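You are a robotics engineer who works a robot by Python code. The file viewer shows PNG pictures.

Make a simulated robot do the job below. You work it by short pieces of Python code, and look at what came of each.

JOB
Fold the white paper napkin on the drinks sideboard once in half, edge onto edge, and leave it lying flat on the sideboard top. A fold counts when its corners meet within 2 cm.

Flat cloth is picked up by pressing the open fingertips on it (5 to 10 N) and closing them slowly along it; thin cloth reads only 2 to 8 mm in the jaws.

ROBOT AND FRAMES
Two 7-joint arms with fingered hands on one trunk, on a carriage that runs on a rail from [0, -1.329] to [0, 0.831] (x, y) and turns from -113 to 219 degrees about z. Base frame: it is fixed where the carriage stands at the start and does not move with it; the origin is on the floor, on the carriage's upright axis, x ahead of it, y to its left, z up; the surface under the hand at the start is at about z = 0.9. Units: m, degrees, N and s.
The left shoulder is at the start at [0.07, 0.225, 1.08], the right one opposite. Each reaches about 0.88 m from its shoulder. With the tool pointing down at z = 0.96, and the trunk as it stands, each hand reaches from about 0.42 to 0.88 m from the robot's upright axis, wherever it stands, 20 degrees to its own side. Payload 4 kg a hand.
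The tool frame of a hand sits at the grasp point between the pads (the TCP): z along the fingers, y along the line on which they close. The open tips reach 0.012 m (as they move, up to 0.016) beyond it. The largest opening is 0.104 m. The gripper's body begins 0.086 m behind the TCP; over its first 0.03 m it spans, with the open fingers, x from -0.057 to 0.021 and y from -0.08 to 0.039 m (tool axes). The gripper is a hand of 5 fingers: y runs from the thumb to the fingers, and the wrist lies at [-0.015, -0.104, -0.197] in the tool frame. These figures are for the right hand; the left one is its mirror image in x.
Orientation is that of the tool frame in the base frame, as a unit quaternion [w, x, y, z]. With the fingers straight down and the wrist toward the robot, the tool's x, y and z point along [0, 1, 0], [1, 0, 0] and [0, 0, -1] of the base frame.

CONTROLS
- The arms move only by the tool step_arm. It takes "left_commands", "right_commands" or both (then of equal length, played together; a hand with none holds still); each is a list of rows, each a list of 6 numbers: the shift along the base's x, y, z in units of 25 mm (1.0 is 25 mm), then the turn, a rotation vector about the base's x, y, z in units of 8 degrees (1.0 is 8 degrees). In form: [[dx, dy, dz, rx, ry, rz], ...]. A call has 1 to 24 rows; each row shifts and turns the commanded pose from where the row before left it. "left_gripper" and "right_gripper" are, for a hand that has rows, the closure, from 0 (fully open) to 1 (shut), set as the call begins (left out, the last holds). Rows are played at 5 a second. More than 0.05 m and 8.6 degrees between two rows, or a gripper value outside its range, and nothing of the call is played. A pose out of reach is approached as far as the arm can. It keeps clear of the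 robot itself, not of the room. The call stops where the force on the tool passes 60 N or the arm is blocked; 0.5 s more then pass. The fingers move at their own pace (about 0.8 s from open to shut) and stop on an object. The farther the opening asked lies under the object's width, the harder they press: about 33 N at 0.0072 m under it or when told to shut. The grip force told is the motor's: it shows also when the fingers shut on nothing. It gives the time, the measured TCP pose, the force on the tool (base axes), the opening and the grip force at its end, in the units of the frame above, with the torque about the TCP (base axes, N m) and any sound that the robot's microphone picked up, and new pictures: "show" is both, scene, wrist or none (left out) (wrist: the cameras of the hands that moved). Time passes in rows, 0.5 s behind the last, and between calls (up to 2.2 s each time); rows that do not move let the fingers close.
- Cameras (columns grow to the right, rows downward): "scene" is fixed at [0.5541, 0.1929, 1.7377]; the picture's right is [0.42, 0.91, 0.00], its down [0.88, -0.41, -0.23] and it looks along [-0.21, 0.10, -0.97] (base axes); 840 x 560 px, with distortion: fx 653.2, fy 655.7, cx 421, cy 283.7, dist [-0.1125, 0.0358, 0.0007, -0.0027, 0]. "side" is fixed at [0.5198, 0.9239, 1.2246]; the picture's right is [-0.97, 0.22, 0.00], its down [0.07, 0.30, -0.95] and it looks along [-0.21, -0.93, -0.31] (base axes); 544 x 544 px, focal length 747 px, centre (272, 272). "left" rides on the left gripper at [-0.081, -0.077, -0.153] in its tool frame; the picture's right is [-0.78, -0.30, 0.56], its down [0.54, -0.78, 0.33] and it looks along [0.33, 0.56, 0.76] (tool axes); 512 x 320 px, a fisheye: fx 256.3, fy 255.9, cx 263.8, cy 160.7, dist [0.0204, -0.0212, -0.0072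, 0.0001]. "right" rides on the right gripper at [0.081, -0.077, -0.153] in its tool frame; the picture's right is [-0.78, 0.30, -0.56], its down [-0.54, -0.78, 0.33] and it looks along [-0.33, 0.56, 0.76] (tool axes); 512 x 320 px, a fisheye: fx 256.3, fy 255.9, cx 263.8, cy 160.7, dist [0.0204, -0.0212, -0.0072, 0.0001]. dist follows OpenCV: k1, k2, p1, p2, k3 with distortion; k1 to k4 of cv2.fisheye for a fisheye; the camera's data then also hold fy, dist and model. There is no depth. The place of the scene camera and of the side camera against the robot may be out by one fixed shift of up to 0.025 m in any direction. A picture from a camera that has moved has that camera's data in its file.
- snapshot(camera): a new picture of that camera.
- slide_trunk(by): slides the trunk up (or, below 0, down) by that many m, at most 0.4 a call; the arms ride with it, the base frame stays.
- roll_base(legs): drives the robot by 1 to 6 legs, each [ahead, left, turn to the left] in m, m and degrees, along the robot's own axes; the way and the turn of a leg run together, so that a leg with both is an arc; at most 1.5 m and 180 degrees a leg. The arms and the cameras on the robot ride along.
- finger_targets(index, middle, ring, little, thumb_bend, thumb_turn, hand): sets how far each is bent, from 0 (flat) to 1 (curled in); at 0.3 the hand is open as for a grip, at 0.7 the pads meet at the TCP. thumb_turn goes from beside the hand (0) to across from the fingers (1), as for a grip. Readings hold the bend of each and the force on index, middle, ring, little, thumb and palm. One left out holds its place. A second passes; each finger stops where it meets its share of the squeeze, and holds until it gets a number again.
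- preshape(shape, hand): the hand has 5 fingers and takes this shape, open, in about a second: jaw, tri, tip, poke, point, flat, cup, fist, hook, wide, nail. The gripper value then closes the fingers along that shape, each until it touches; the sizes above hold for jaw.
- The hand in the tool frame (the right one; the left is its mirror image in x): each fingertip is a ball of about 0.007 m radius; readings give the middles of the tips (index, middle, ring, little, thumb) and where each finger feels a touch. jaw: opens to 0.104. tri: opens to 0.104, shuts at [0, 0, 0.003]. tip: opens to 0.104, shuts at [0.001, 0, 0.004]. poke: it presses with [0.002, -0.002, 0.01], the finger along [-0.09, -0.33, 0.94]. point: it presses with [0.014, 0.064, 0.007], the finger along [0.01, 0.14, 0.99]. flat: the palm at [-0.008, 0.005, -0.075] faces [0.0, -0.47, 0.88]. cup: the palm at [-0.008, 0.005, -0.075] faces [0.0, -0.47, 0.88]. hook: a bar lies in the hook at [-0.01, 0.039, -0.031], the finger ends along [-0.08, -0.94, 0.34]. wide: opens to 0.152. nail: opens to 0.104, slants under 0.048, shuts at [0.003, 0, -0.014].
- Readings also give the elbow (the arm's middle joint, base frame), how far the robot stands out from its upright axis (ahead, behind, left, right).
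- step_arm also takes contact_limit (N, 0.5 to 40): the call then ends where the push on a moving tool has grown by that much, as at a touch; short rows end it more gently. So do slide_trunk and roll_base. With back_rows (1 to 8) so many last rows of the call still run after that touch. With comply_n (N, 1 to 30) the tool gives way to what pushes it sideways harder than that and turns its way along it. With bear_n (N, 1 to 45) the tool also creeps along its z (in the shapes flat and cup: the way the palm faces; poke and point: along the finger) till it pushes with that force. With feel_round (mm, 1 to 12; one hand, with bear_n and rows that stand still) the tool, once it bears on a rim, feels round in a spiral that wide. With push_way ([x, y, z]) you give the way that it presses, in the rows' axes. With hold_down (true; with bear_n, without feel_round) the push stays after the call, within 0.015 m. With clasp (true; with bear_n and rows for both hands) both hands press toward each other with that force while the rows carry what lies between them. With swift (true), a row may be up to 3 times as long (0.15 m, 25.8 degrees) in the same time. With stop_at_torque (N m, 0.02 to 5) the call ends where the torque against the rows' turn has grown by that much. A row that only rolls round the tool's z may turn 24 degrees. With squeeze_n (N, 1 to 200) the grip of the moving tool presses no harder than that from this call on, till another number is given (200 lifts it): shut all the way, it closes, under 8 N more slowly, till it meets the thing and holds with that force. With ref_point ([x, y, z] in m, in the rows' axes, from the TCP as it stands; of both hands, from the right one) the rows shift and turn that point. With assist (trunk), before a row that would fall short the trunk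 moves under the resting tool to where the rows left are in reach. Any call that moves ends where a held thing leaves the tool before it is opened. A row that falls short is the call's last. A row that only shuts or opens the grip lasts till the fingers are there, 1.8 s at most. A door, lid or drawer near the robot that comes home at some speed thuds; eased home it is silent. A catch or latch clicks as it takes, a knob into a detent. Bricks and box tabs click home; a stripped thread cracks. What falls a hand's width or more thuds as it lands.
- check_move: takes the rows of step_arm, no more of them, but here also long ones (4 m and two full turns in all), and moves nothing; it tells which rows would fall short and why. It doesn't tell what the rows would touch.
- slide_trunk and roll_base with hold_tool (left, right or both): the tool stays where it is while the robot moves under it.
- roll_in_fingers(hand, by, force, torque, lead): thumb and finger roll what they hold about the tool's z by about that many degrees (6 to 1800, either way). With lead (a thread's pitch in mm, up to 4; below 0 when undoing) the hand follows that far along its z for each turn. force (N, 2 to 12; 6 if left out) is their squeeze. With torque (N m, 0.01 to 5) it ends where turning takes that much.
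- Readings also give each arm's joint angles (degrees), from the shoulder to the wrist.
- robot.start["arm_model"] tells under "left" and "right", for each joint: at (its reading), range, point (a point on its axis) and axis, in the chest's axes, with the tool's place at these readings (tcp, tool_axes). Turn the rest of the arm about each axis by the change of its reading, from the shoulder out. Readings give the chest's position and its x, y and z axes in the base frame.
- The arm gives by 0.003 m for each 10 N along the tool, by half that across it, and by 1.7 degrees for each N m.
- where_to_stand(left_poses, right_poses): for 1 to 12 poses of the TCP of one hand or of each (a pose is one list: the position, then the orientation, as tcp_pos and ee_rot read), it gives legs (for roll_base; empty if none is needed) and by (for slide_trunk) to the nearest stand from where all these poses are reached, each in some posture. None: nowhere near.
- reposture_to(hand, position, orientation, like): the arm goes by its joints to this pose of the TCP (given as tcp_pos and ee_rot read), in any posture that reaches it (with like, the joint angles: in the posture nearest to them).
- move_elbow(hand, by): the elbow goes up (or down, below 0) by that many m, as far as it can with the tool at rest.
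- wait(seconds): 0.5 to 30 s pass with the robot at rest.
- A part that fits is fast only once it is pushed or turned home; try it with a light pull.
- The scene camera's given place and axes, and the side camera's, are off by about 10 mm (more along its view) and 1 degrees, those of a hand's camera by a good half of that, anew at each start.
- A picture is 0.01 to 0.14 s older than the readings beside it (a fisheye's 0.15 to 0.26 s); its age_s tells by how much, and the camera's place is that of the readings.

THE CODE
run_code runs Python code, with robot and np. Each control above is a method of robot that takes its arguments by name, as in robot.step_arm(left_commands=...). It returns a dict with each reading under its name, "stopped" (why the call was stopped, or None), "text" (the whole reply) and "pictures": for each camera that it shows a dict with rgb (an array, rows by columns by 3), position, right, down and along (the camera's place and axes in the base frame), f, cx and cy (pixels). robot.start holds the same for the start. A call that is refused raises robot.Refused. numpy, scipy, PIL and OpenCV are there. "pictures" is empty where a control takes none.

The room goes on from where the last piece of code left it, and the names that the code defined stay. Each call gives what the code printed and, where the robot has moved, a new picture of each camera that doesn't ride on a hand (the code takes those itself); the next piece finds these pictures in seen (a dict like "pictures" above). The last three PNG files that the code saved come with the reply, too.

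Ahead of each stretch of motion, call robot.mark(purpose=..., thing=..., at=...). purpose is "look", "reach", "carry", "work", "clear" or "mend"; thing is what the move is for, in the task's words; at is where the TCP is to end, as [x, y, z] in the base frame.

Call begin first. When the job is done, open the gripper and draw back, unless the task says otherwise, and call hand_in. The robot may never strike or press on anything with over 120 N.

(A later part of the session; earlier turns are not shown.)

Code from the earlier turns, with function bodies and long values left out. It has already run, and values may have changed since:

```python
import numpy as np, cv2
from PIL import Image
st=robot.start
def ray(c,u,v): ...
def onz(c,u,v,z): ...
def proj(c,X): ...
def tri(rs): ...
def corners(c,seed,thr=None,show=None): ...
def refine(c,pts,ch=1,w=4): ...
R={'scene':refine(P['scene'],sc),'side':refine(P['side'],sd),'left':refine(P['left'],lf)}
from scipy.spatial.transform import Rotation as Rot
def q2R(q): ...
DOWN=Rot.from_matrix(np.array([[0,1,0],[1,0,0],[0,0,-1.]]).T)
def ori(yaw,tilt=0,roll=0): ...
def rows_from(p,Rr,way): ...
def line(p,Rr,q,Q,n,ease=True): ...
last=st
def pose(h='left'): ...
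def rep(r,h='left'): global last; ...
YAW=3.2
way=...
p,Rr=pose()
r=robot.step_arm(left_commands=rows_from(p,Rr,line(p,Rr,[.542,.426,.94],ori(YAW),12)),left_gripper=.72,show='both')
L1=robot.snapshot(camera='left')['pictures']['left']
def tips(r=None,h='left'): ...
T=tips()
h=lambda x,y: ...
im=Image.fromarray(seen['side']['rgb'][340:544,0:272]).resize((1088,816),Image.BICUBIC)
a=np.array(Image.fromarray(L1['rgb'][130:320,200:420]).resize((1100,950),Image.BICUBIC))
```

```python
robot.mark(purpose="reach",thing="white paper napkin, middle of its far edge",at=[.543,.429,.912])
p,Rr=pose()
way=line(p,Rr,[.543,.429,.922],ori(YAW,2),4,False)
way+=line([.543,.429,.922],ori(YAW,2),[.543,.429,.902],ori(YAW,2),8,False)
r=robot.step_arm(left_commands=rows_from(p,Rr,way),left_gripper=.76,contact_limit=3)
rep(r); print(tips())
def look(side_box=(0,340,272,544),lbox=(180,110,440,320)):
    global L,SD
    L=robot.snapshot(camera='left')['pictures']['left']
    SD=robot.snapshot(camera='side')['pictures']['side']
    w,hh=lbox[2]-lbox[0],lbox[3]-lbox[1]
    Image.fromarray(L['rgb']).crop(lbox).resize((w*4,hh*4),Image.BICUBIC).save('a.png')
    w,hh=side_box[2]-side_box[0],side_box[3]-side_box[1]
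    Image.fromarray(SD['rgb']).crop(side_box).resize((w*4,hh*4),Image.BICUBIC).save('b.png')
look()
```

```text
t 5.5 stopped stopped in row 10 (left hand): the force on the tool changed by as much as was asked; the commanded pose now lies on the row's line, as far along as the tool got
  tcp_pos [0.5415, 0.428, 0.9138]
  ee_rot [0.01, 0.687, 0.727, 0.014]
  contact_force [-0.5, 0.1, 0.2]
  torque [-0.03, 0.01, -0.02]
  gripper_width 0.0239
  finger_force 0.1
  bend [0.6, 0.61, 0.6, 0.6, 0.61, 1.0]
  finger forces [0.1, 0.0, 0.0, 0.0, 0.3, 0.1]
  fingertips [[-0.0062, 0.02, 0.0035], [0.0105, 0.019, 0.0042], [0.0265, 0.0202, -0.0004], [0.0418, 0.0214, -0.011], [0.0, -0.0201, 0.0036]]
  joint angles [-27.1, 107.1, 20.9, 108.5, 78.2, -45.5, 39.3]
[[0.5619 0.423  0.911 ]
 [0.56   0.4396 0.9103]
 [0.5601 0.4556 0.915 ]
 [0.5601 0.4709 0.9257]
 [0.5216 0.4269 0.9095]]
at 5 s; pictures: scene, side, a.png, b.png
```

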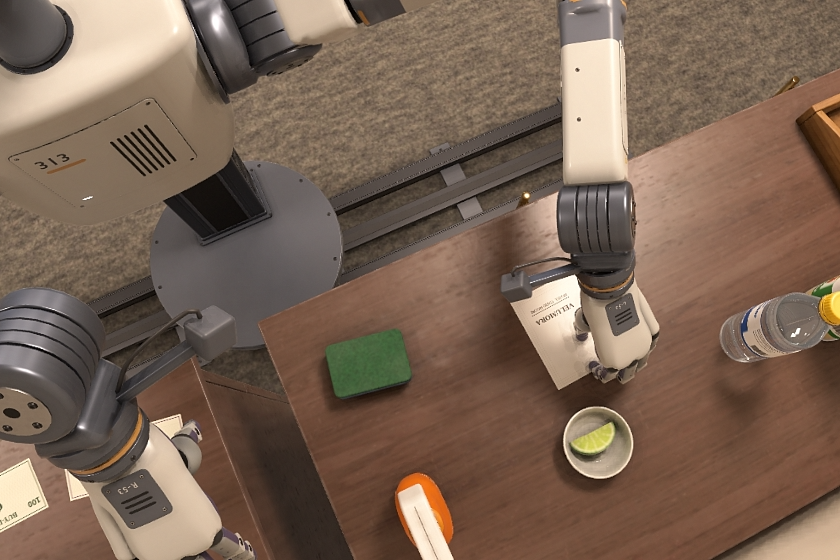

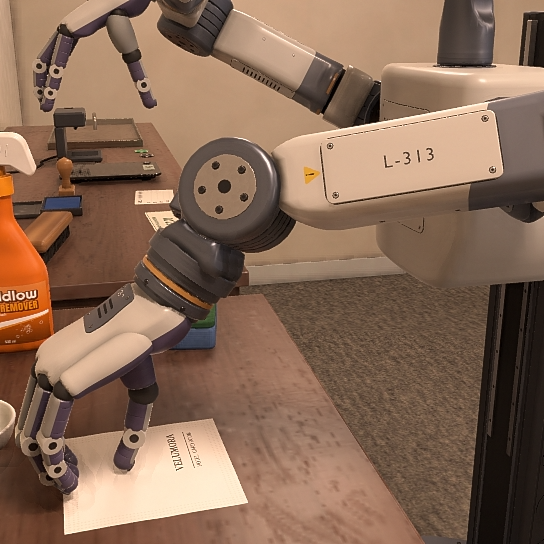

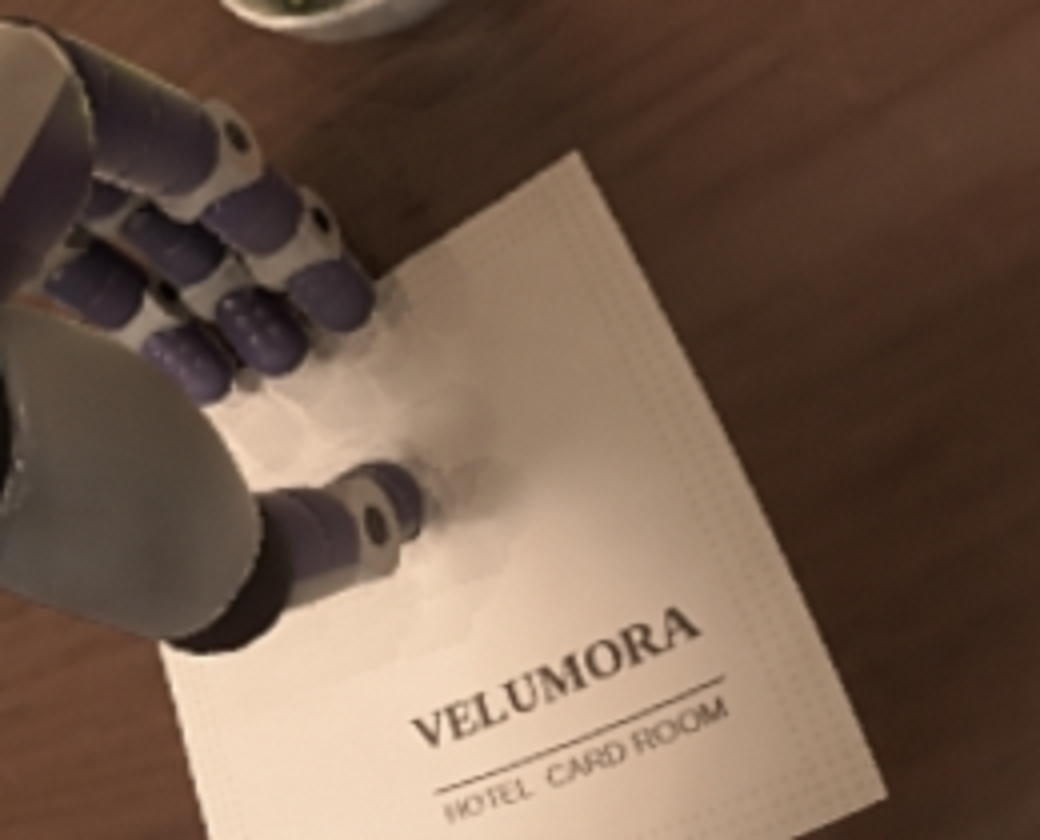

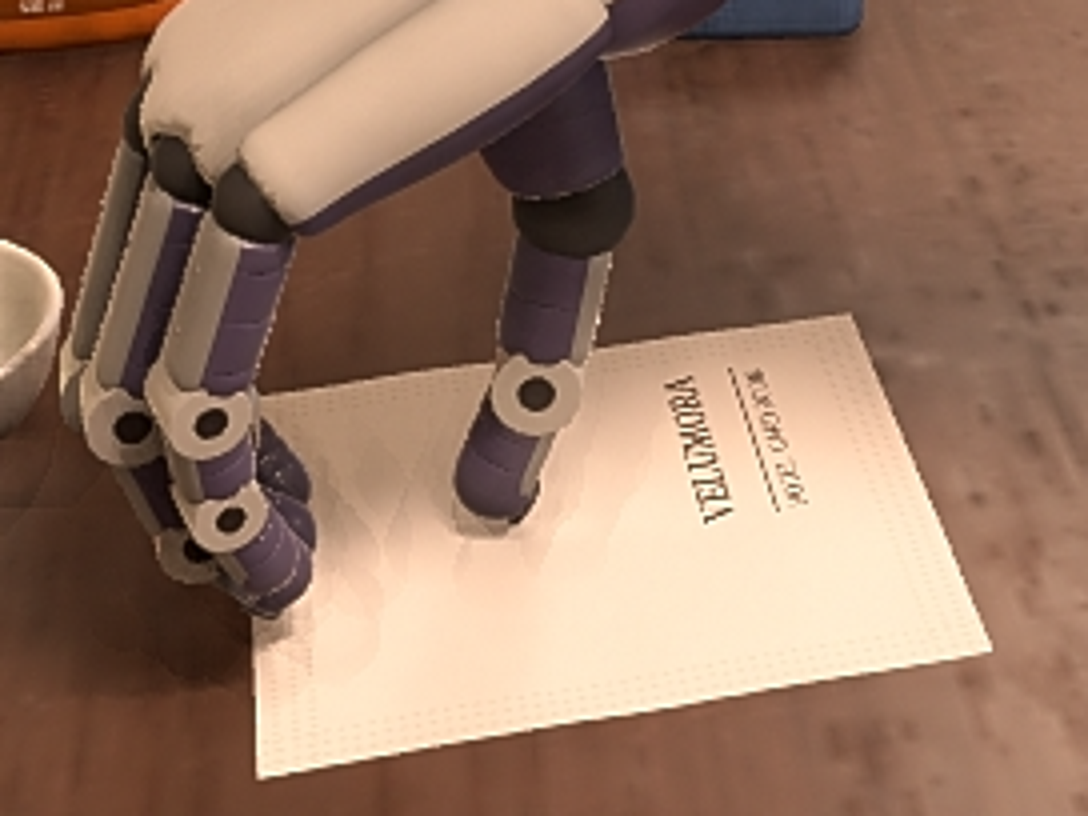

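```python
robot.mark(purpose="work",thing="pinch up the far edge of the white paper napkin",at=[.542,.428,.911])
Z=[[0,0,0,0,0,0]]
r=robot.step_arm(left_commands=Z*5,bear_n=7); rep(r); print(tips())
r=robot.step_arm(left_commands=Z*10,left_gripper=1.0,bear_n=7,squeeze_n=7.5); rep(r); print(tips()); print(r['text'])
look()
```

```text
t 6.7 stopped None
  tcp_pos [0.5414, 0.4278, 0.9133]
  ee_rot [0.011, 0.688, 0.726, 0.014]
  contact_force [-1.1, 0.8, 7.6]
  torque [-0.03, 0.16, 0.0]
  gripper_width 0.0253
  finger_force 0.1
  bend [0.6, 0.61, 0.6, 0.6, 0.6, 1.0]
  finger forces [0.0, 0.0, 0.0, 0.1, 6.8, 0.0]
  fingertips [[-0.0062, 0.02, 0.0035], [0.0105, 0.019, 0.0042], [0.0265, 0.0202, -0.0004], [0.0418, 0.0214, -0.011], [0.0, -0.0201, 0.0036]]
  joint angles [-27.4, 107.2, 20.9, 108.3, 78.3, -45.2, 39.2]
[[0.5618 0.4227 0.9105]
 [0.5599 0.4393 0.9098]
 [0.5601 0.4553 0.9145]
 [0.5601 0.4706 0.9252]
 [0.5215 0.4267 0.909 ]]
t 9.7 stopped None
  tcp_pos [0.5414, 0.4276, 0.9124]
  ee_rot [0.012, 0.688, 0.726, 0.014]
  contact_force [-2.1, -0.1, 6.0]
  torque [-0.01, 0.08, 0.0]
  gripper_width 0.0
  finger_force 7.2
  bend [0.7, 0.72, 0.72, 0.72, 0.7, 1.0]
  finger forces [0.1, 0.0, 0.0, 0.0, 14.3, 0.0]
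  fingertips [[-0.0066, 0.0035, 0.0039], [0.0114, 0.0001, 0.0041], [0.0281, 0.0003, 0.0011], [0.0429, 0.0019, -0.0124], [0.0006, -0.0066, 0.0024]]
  joint angles [-27.4, 107.1, 20.9, 108.5, 78.0, -45.2, 39.5]
[[0.5454 0.4212 0.9086]
 [0.541  0.439  0.9083]
 [0.5402 0.4557 0.9114]
 [0.5405 0.4705 0.9249]
 [0.5349 0.4279 0.9098]]
time: 9.7
left_tcp_pos: [0.5414, 0.4276, 0.9124]
left_ee_rot: [0.012, 0.688, 0.726, 0.014]
left_contact_force: [-2.1, -0.1, 6.0]
left_mean force: [-2.33, -0.25, 6.42]
left_torque: [-0.01, 0.08, 0.0]
left_gripper_width: 0.0
left_finger_force: 7.2
left_shape: jaw
left_bend: [0.7, 0.72, 0.72, 0.72, 0.7, 1.0]
left_finger forces: [0.1, 0.0, 0.0, 0.0, 14.3, 0.0]
left_fingertips: [[-0.0066, 0.0035, 0.0039], [0.0114, 0.0001, 0.0041], [0.0281, 0.0003, 0.0011], [0.0429, 0.0019, -0.0124], [0.0006, -0.0066, 0.0024]]
left_touch: [-, -, -, -, [-0.0011, -0.0048, 0.0089]]
left_joint angles: [-27.4, 107.1, 20.9, 108.5, 78.0, -45.2, 39.5]
left_elbow: [0.1335, 0.549, 1.1677]
right_tcp_pos: [0.5198, 0.0092, 1.1383]
right_ee_rot: [-0.001, 0.707, 0.707, 0.0]
right_contact_force: [-0.2, -0.3, -0.4]
right_mean force: [-0.02, -0.31, -0.03]
right_torque: [-0.02, 0.01, 0.02]
right_gripper_width: 0.1038
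right_finger_force: 0.0
right_shape: jaw
right_bend: [0.3, 0.3, 0.3, 0.3, 0.3, 0.97]
right_finger forces: [0.0, 0.1, 0.0, 0.0, 0.1, 0.1]
right_fingertips: [[0.0058, 0.0578, 0.0027], [-0.0112, 0.0583, 0.0044], [-0.0272, 0.0587, 0.0001], [-0.0432, 0.0572, -0.018], [-0.0006, -0.0586, 0.0021]]
right_joint angles: [117.5, 17.0, -78.9, 93.4, -98.6, 98.7, -105.2]
right_elbow: [0.3589, -0.3069, 1.2336]
left joints allow a turn about the tool's z of: [180.0, -160.0]
trunk travel left (down, up): [-0.575, 0.365]
robot x, y, heading: [-0.0001, 0.0, 0.3]
stands out: [0.595, 0.228, 1.051, 1.549]
chest position: [-0.001, 0.0002, 1.0806]
chest axes: [[1.0, 0.0, 0.001], [0.0, 1.0, 0.0006], [-0.001, -0.0006, 1.0]]
at 10 s; pictures: scene, side, a.png, b.png
```

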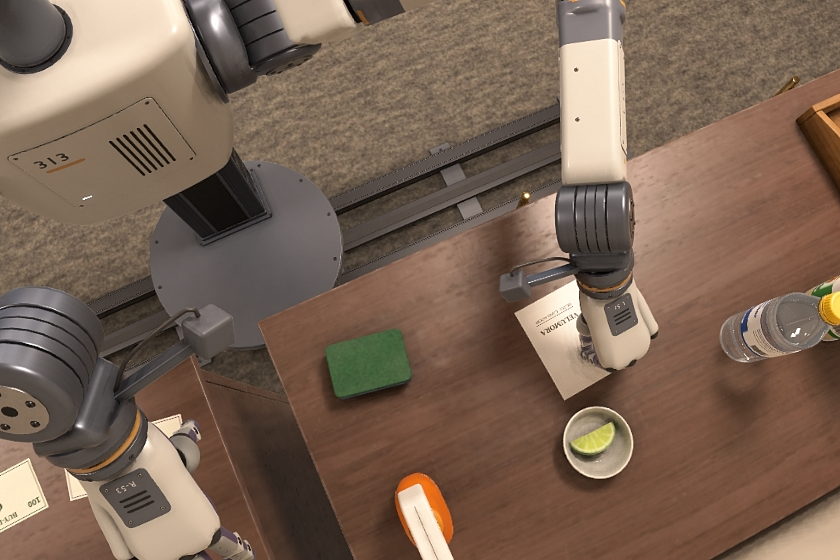

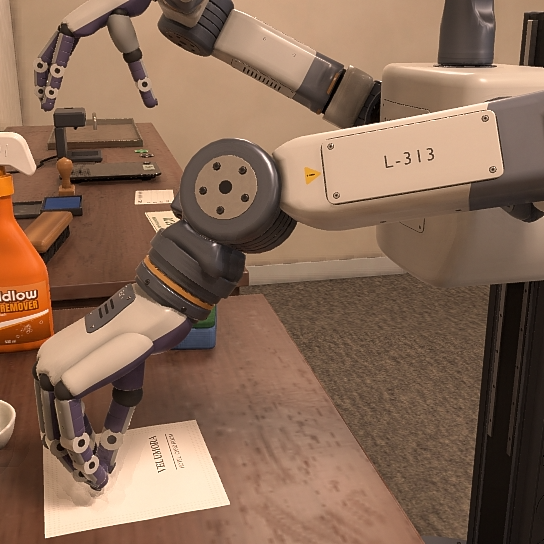

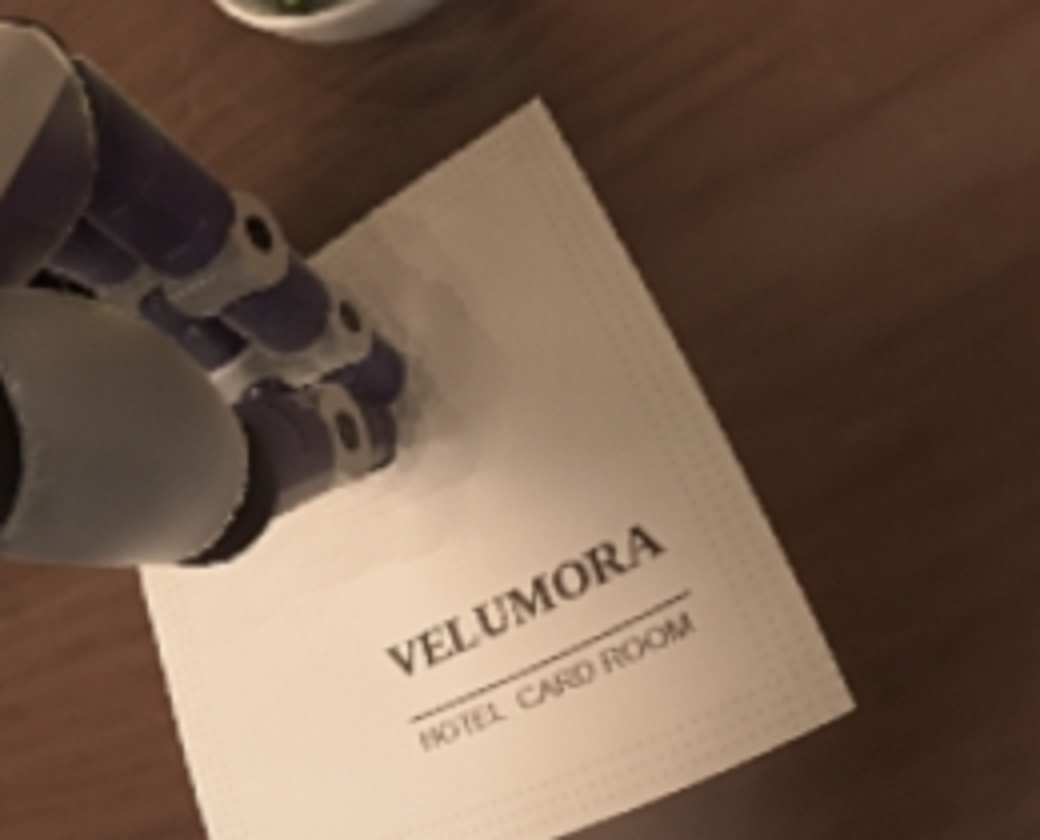

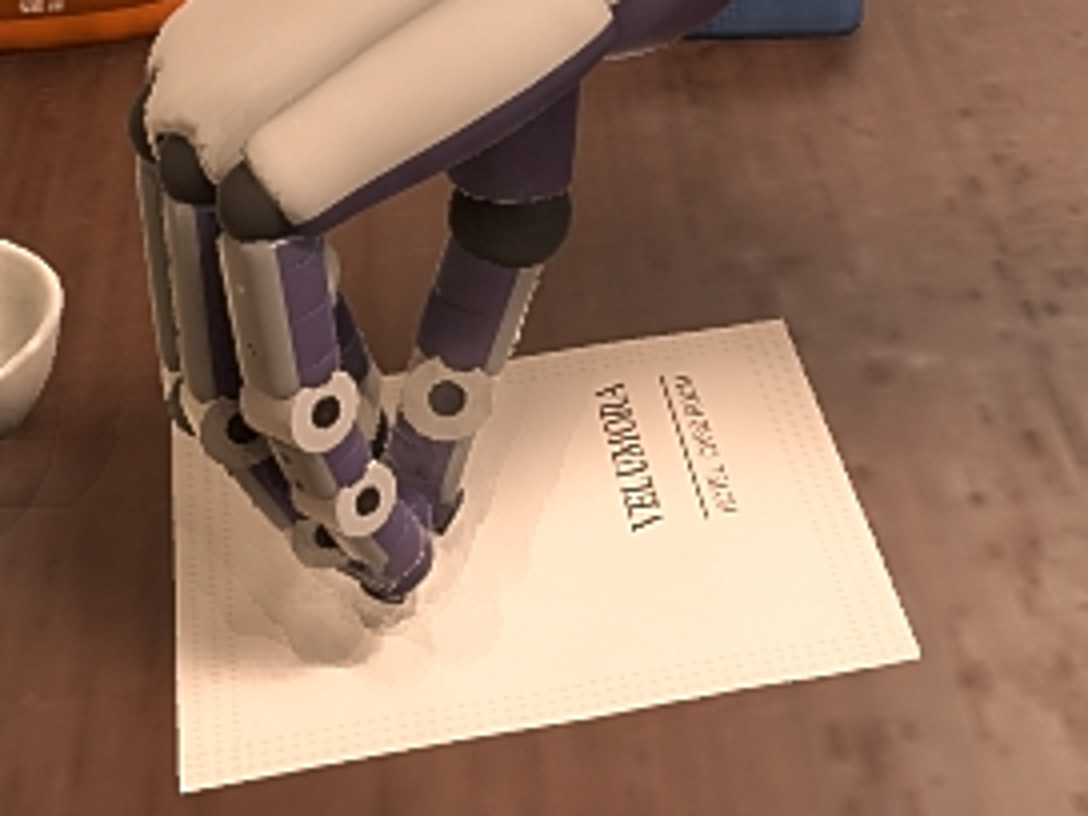

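```python
robot.mark(purpose="mend",thing="white paper napkin: reopen and level the fingertips on it",at=[.542,.428,.912])
ax=Rot.from_euler('z',YAW,degrees=True).apply([0,1,0])
def tiltrow(deg): return [[0,0,0]+[float(x) for x in -ax*deg/8]]
r=robot.step_arm(left_commands=Z*3+tiltrow(-1.0)*3+Z*2,left_gripper=.76,bear_n=6); rep(r); print(tips()); print(r.get('left_touch'))
look()
```

```text
t 13.0 stopped None
  tcp_pos [0.5431, 0.4277, 0.9135]
  ee_rot [-0.003, 0.687, 0.727, -0.002]
  contact_force [0.3, -0.2, 5.9]
  torque [-0.05, -0.03, -0.01]
  gripper_width 0.0247
  finger_force 0.1
  bend [0.61, 0.6, 0.61, 0.61, 0.61, 1.0]
  finger forces [0.6, 0.0, 0.0, 0.0, 1.7, 0.1]
  fingertips [[-0.006, 0.0192, 0.0044], [0.0112, 0.0193, 0.0039], [0.0274, 0.0206, 0.0001], [0.0437, 0.0215, -0.0119], [-0.0006, -0.0213, 0.0025]]
  joint angles [-29.0, 109.6, 21.6, 106.5, 82.3, -45.7, 37.6]
[[0.5626 0.4228 0.909 ]
 [0.5617 0.44   0.9095]
 [0.5621 0.4562 0.9133]
 [0.5622 0.4725 0.9253]
 [0.5219 0.4259 0.9111]]
[[-0.0097, 0.0199, 0.0118], None, None, None, [-0.0023, -0.0253, 0.0127]]
at 13 s; pictures: scene, side, a.png, b.png
```

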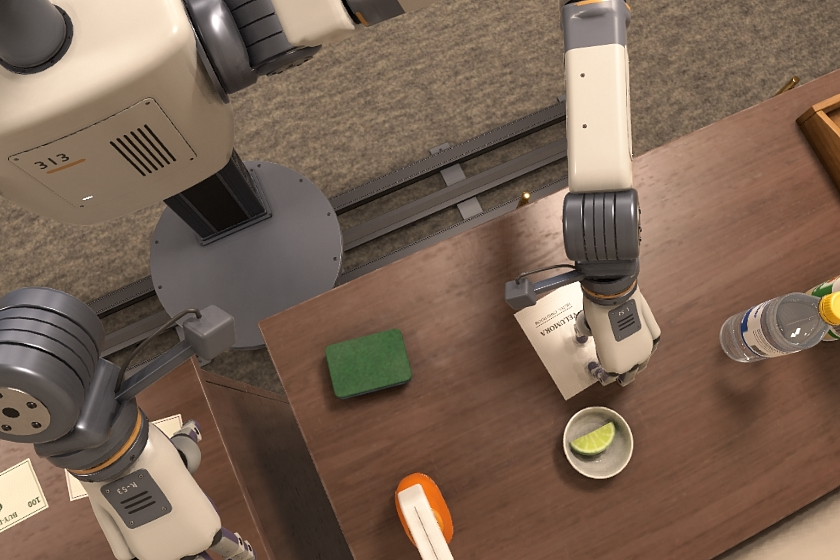

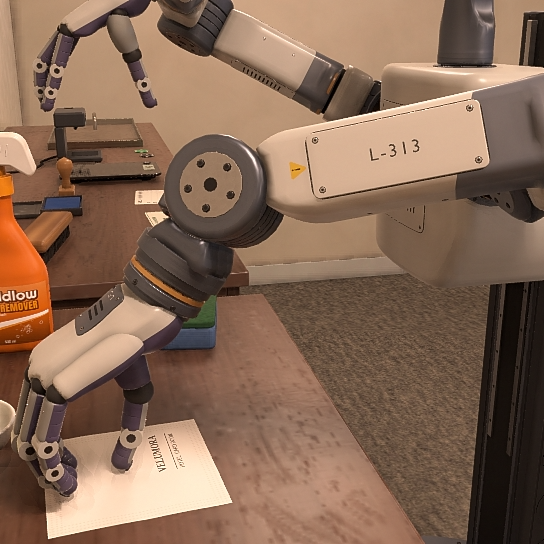

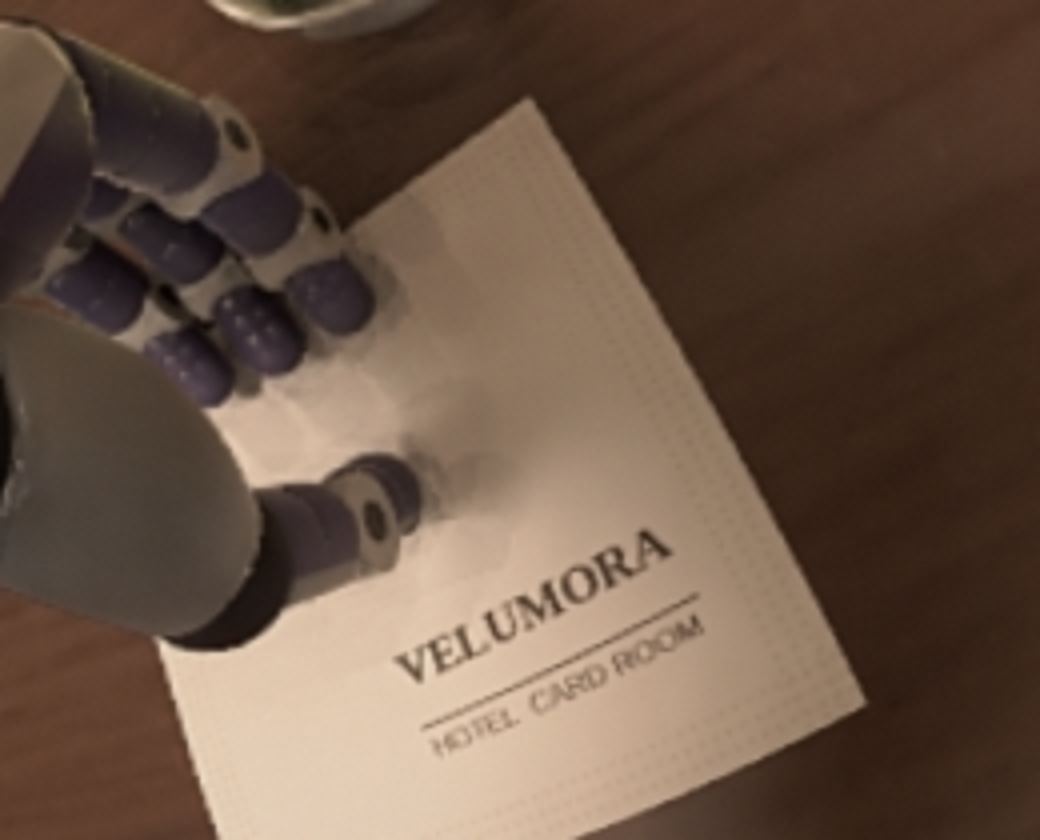

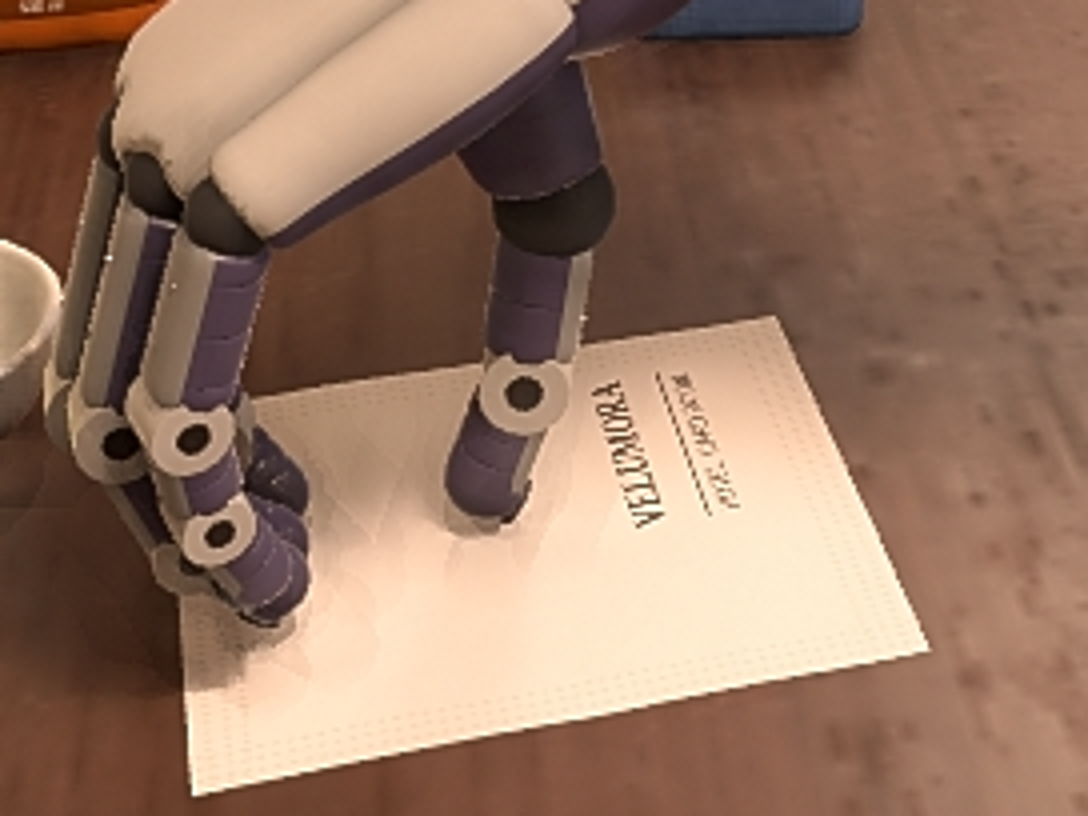

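```python
ZT=.901
cl=lambda x,y,b=(180,110):(b[0]+(x+.5)/4-.5,b[1]+(y+.5)/4-.5)
cs=lambda x,y,b=(0,340):(b[0]+(x+.5)/4-.5,b[1]+(y+.5)/4-.5)
print([onz(L,*cl(*a),ZT) for a in [(528,96),(867,702),(345,232)]])
print([onz(SD,*cs(*a),.91) for a in [(776,316),(930,650),(193,797),(180,600)]])
print(r['text'])
Image.fromarray(SD['rgb']).crop((30,430,150,510)).resize((1200,800),Image.BICUBIC).save('b.png')
```

```text
[array([0.5851, 0.3725, 0.901 ]), array([0.4609, 0.3605, 0.901 ]), array([0.5801, 0.4188, 0.901 ])]
[array([0.4586, 0.3578, 0.91  ]), array([0.4471, 0.4814, 0.91  ]), array([0.5706, 0.4938, 0.91  ]), array([0.5759, 0.4366, 0.91  ])]
time: 13.0
left_tcp_pos: [0.5431, 0.4277, 0.9135]
left_ee_rot: [-0.003, 0.687, 0.727, -0.002]
left_contact_force: [0.3, -0.2, 5.9]
left_mean force: [1.44, -0.28, 5.94]
left_torque: [-0.05, -0.03, -0.01]
left_gripper_width: 0.0247
left_finger_force: 0.1
left_shape: jaw
left_bend: [0.61, 0.6, 0.61, 0.61, 0.61, 1.0]
left_finger forces: [0.6, 0.0, 0.0, 0.0, 1.7, 0.1]
left_fingertips: [[-0.006, 0.0192, 0.0044], [0.0112, 0.0193, 0.0039], [0.0274, 0.0206, 0.0001], [0.0437, 0.0215, -0.0119], [-0.0006, -0.0213, 0.0025]]
left_touch: [[-0.0097, 0.0199, 0.0118], -, -, -, [-0.0023, -0.0253, 0.0127]]
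left_joint angles: [-29.0, 109.6, 21.6, 106.5, 82.3, -45.7, 37.6]
left_elbow: [0.1445, 0.5442, 1.1762]
right_tcp_pos: [0.5203, 0.0094, 1.1381]
right_ee_rot: [-0.001, 0.707, 0.707, 0.0]
right_contact_force: [1.5, 0.9, 0.3]
right_mean force: [-0.18, -0.22, -0.25]
right_torque: [-0.05, -0.02, -0.01]
right_gripper_width: 0.1038
right_finger_force: 0.0
right_shape: jaw
right_bend: [0.3, 0.3, 0.3, 0.3, 0.3, 0.97]
right_finger forces: [0.0, 0.0, 0.1, 0.1, 0.1, 0.0]
right_fingertips: [[0.0058, 0.0578, 0.0027], [-0.0112, 0.0583, 0.0044], [-0.0272, 0.0587, 0.0001], [-0.0432, 0.0572, -0.018], [-0.0006, -0.0586, 0.0021]]
right_joint angles: [117.5, 17.0, -78.9, 93.4, -98.6, 98.7, -105.2]
right_elbow: [0.3589, -0.3069, 1.2336]
left joints allow a turn about the tool's z of: [170.0, -160.0]
trunk travel left (down, up): [-0.575, 0.365]
robot x, y, heading: [-0.0001, 0.0, 0.3]
stands out: [0.601, 0.228, 1.051, 1.55]
chest position: [-0.0005, 0.0003, 1.0806]
chest axes: [[1.0, 0.0, 0.0006], [0.0, 1.0, 0.0005], [-0.0006, -0.0005, 1.0]]
at 13 s; pictures: b.png
```

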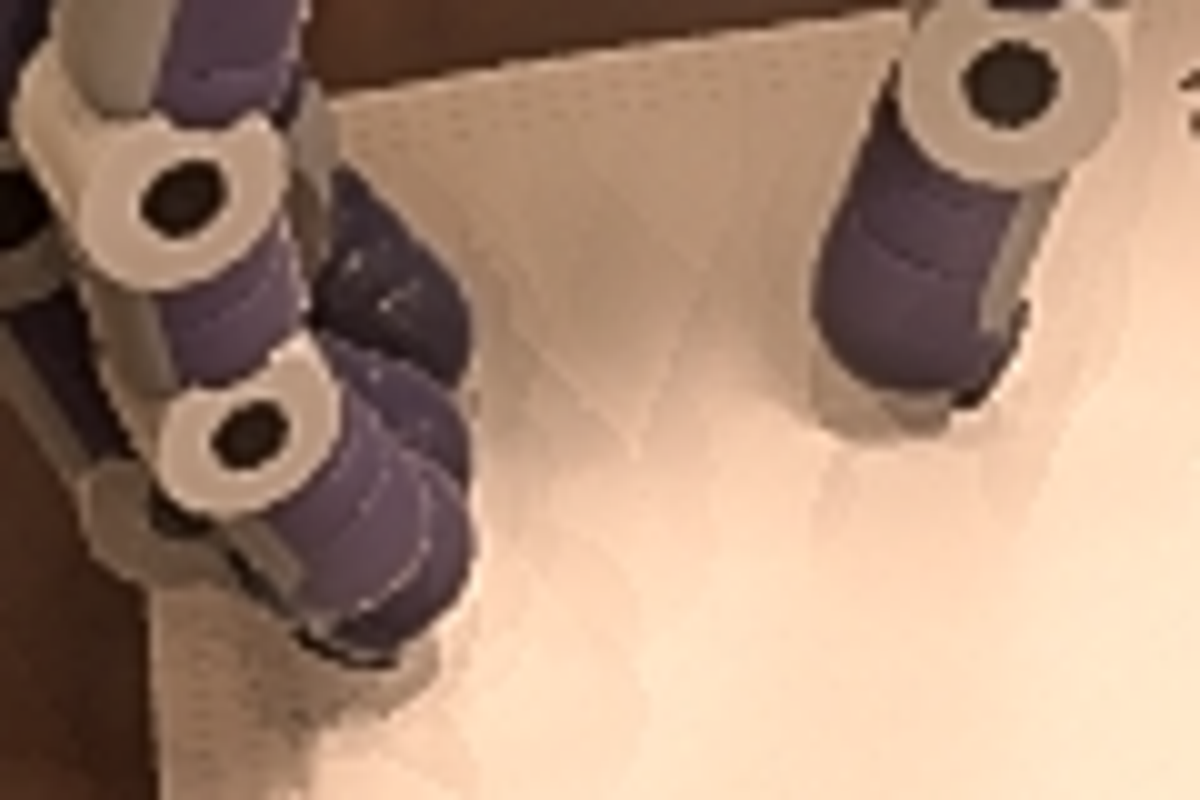

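```python
YAW=5.3
robot.mark(purpose="mend",thing="white paper napkin: set the fingertips at its far edge again",at=[.555,.431,.913])
p,Rr=pose()
Q=Rot.from_euler('z',YAW-3.2,degrees=True)*Rr
Qm=Rot.from_euler('z',(YAW-3.2)/2,degrees=True)*Rr
way=[(p+[0,0,.007],Rr),(p+[.006,.0015,.008],Qm),([.555,.431,p[2]+.007],Q),([.555,.431,p[2]+.003],Q)]
r=robot.step_arm(left_commands=rows_from(p,Rr,way)); rep(r)
r=robot.step_arm(left_commands=Z*6,bear_n=8); rep(r); print(tips()); print(r.get('left_touch'),r.get('left_mean force'))
look()
```

```text
t 14.2 stopped None
  tcp_pos [0.5548, 0.4324, 0.913]
  ee_rot [-0.005, 0.673, 0.739, -0.002]
  contact_force [0.7, 1.7, 3.5]
  torque [0.0, -0.07, 0.03]
  gripper_width 0.0253
  finger_force 0.0
  bend [0.6, 0.6, 0.61, 0.61, 0.6, 1.0]
  finger forces [0.3, 0.1, 0.0, 0.0, 0.0, 0.0]
  fingertips [[-0.0061, 0.02, 0.0043], [0.0112, 0.0193, 0.0039], [0.0274, 0.0206, 0.0001], [0.0437, 0.0215, -0.0119], [-0.0007, -0.02, 0.0029]]
  joint angles [-31.3, 112.2, 22.4, 104.3, 82.9, -44.7, 39.7]
t 15.9 stopped None
  tcp_pos [0.5539, 0.4305, 0.9127]
  ee_rot [-0.003, 0.674, 0.739, -0.001]
  contact_force [0.8, 0.9, 8.0]
  torque [-0.03, -0.17, 0.02]
  gripper_width 0.0252
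  finger_force 0.1
  bend [0.61, 0.6, 0.61, 0.61, 0.6, 1.0]
  finger forces [2.2, 0.0, 0.0, 0.1, 0.0, 0.0]
  fingertips [[-0.0064, 0.0189, 0.0049], [0.0112, 0.0193, 0.0039], [0.0274, 0.0206, 0.0001], [0.0437, 0.0215, -0.0119], [-0.0007, -0.02, 0.0029]]
  joint angles [-31.4, 112.1, 22.3, 104.3, 82.6, -44.3, 40.0]
[[0.5733 0.4259 0.9077]
 [0.5721 0.4434 0.9087]
 [0.5719 0.4597 0.9126]
 [0.5714 0.476  0.9246]
 [0.534  0.428  0.9099]]
[[-0.0098, 0.0195, 0.0121], None, None, None, None] [0.36, 0.36, 6.59]
at 16 s; pictures: scene, side, a.png, b.png
```

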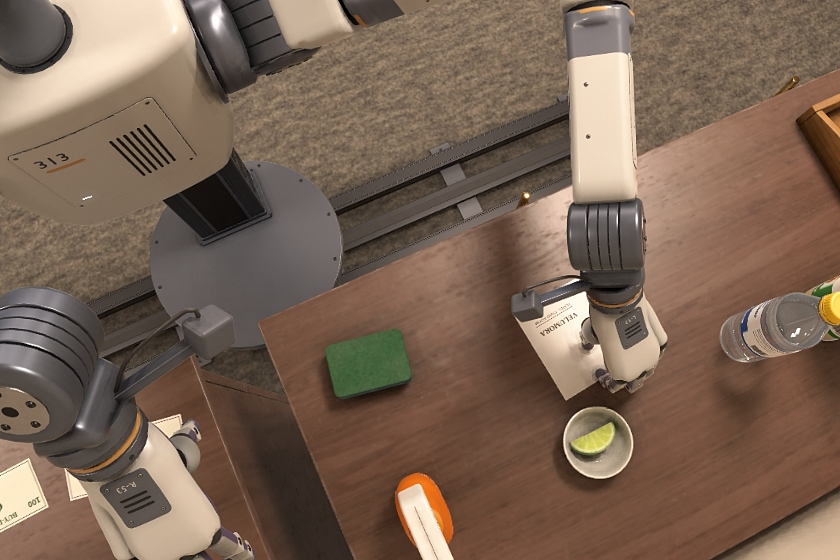

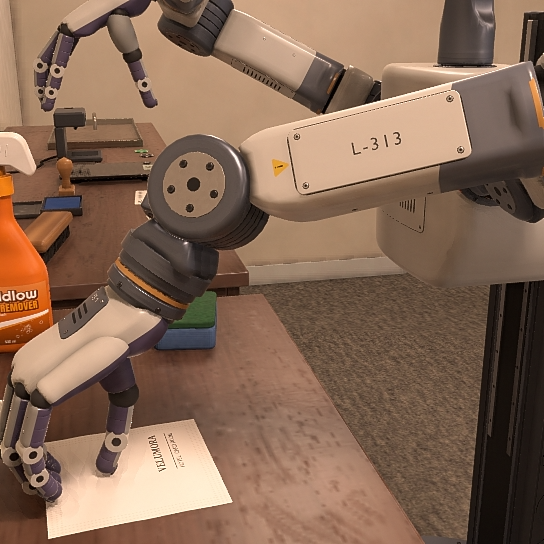

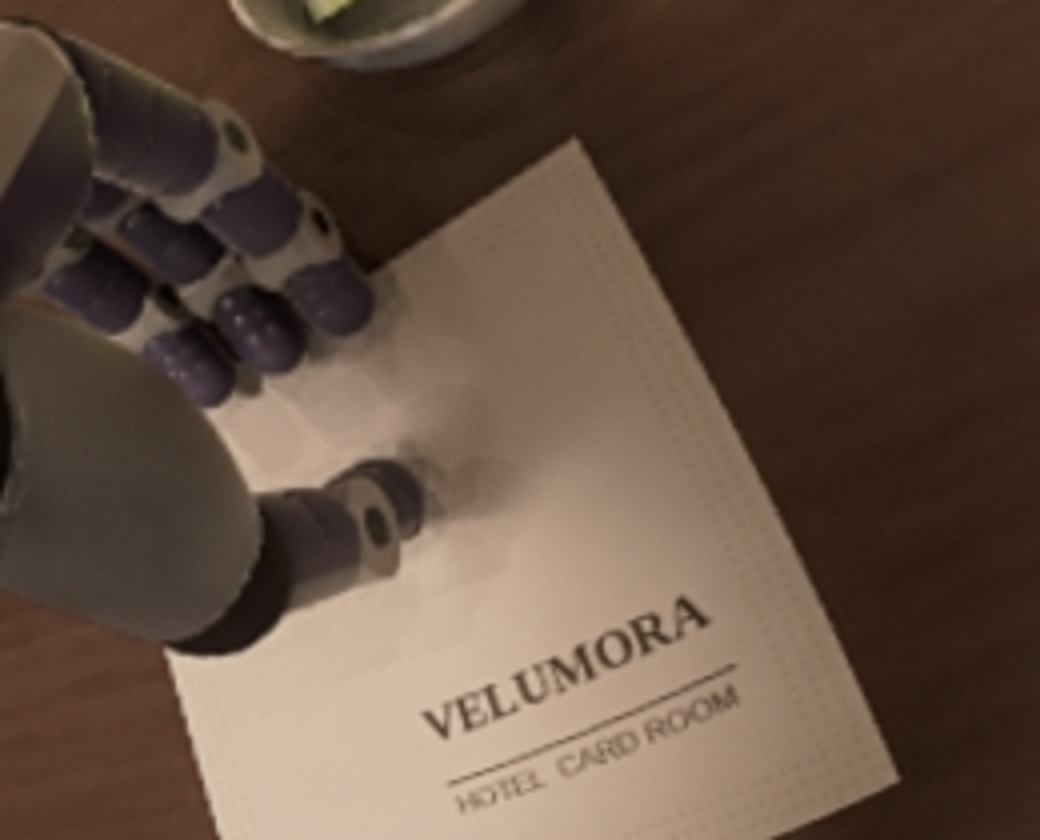

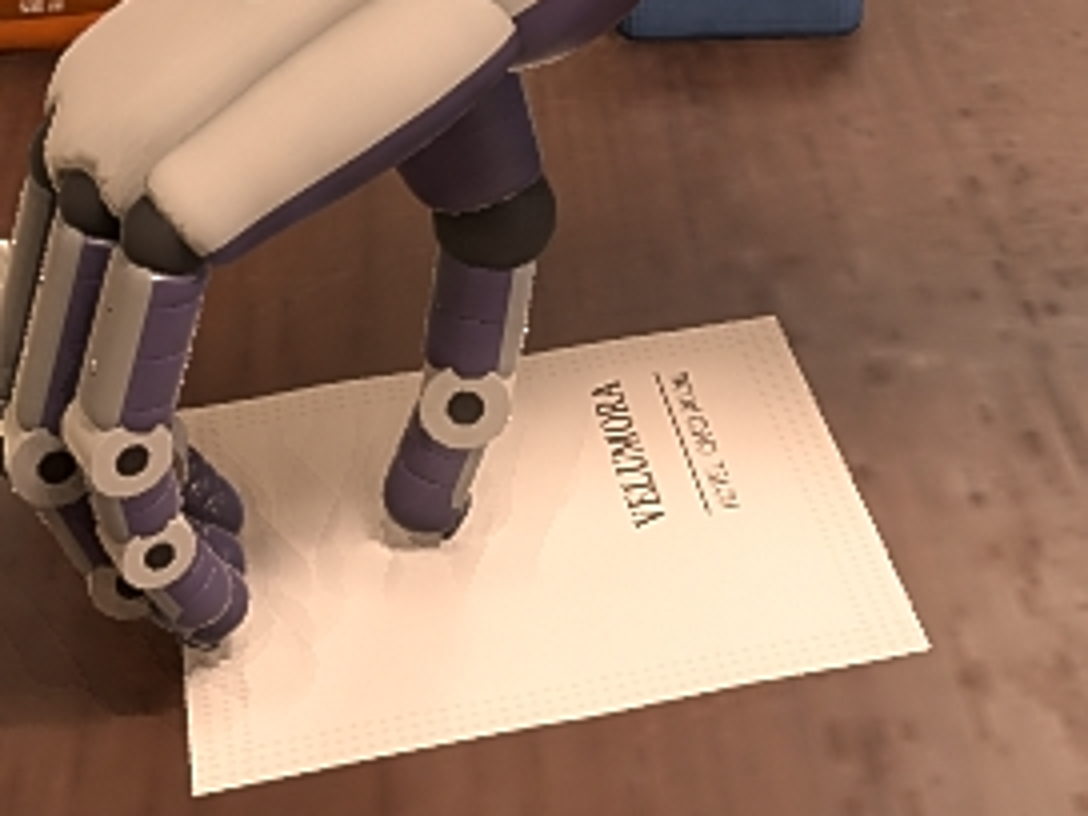

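```python
robot.mark(purpose="work",thing="pinch up the far edge of the white paper napkin",at=[.554,.431,.912])
ax=Rot.from_euler('z',YAW,degrees=True).apply([0,1,0])
r=robot.step_arm(left_commands=tiltrow(.4)*2+Z*3,bear_n=9); rep(r); print(tips()); print(r.get('left_touch'),r.get('left_mean force'))
def tiltof(r=None):
    z=q2R((r or last)['left_ee_rot']).apply([0,0,1]); z=Rot.from_euler('z',-YAW,degrees=True).apply(z)
    return np.degrees(np.arctan2(z[0],-z[2])),np.degrees(np.arcsin(z[1]))
print(tiltof())
```

```text
t 17.4 stopped None
  tcp_pos [0.5537, 0.4305, 0.9127]
  ee_rot [0.001, 0.674, 0.739, 0.001]
  contact_force [-0.4, 1.4, 9.1]
  torque [-0.07, 0.18, -0.04]
  gripper_width 0.0256
  finger_force 0.1
  bend [0.6, 0.6, 0.61, 0.61, 0.61, 1.0]
  finger forces [0.0, 0.0, 0.0, 0.0, 8.3, 0.0]
  fingertips [[-0.0054, 0.0208, 0.0036], [0.0112, 0.0193, 0.0039], [0.0274, 0.0206, 0.0001], [0.0437, 0.0215, -0.0119], [0.0017, -0.0205, 0.0024]]
  joint angles [-31.2, 111.8, 22.2, 104.6, 82.0, -44.0, 40.3]
[[0.5749 0.427  0.9092]
 [0.5719 0.4434 0.9089]
 [0.5717 0.4597 0.9127]
 [0.5711 0.476  0.9247]
 [0.5331 0.4303 0.9102]]
[None, None, None, None, [-0.0031, -0.0235, 0.0118]] [-1.03, 0.87, 9.13]
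(np.float64(0.16184928182307576), np.float64(-0.007536834903676262))
at 17 s; pictures: scene, side
```

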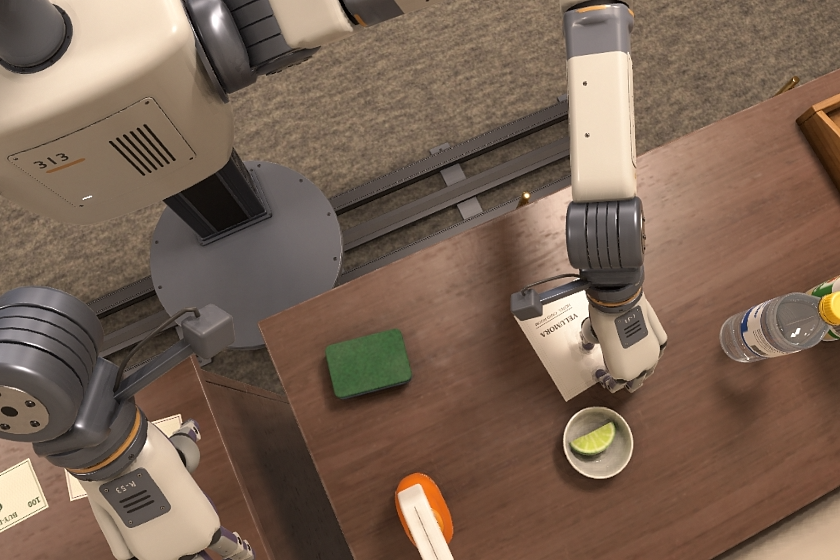

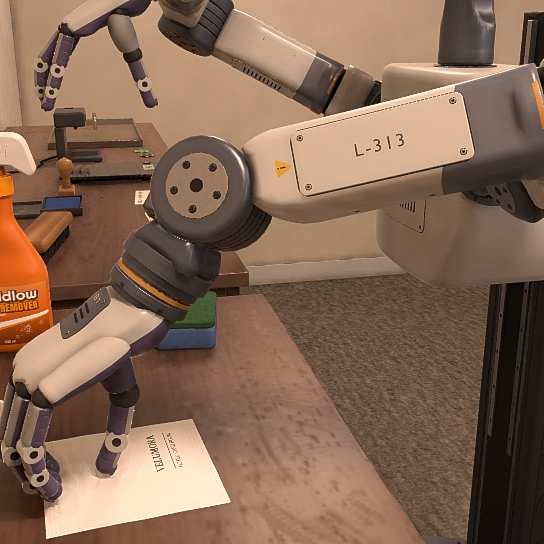

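```python
r=robot.step_arm(left_commands=tiltrow(-.4)+Z*1,bear_n=9); rep(r); print(tiltof())
r=robot.step_arm(left_commands=Z*8,left_gripper=1.0,bear_n=9,squeeze_n=7.5); rep(r); print(tips()); print(r.get('left_touch'),r.get('left_mean force'),tiltof())
look()
```

```text
t 18.2 stopped None
  tcp_pos [0.5541, 0.4305, 0.9127]
  ee_rot [0.0, 0.674, 0.738, 0.001]
  contact_force [0.9, 0.9, 7.7]
  torque [-0.02, -0.07, -0.02]
  gripper_width 0.0267
  finger_force 0.0
  bend [0.6, 0.6, 0.61, 0.61, 0.6, 1.0]
  finger forces [0.9, 0.0, 0.0, 0.0, 2.4, 0.0]
  fingertips [[-0.0054, 0.0208, 0.0036], [0.0112, 0.0193, 0.0039], [0.0274, 0.0206, 0.0001], [0.0437, 0.0215, -0.0119], [-0.0013, -0.0213, 0.0032]]
  joint angles [-31.2, 111.8, 22.2, 104.6, 81.9, -44.0, 40.3]
(np.float64(0.08480777296052572), np.float64(0.07715607348905325))
t 20.1 stopped None
  tcp_pos [0.5541, 0.4307, 0.9129]
  ee_rot [-0.001, 0.674, 0.739, -0.001]
  contact_force [-2.3, 0.2, 10.0]
  torque [-0.02, 0.18, -0.05]
  gripper_width 0.0
  finger_force 7.5
  bend [0.7, 0.71, 0.72, 0.72, 0.7, 1.0]
  finger forces [0.1, 0.1, 0.1, 0.0, 9.2, 0.0]
  fingertips [[-0.0064, 0.0022, 0.0041], [0.011, 0.0025, 0.0043], [0.0283, -0.001, 0.0003], [0.0436, 0.0024, -0.0119], [-0.0002, -0.0107, 0.0043]]
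  joint angles [-31.3, 112.1, 22.2, 104.5, 82.4, -44.3, 40.2]
[[0.5569 0.4245 0.9088]
 [0.5556 0.4419 0.9086]
 [0.5505 0.4588 0.9126]
 [0.5525 0.4743 0.9248]
 [0.5435 0.4295 0.9086]]
[None, None, None, None, [-0.0032, -0.0146, 0.0126]] [-1.68, -0.53, 9.39] (np.float64(-0.16184928182307576), np.float64(0.007536834903676262))
at 20 s; pictures: scene, side, a.png, b.png
```

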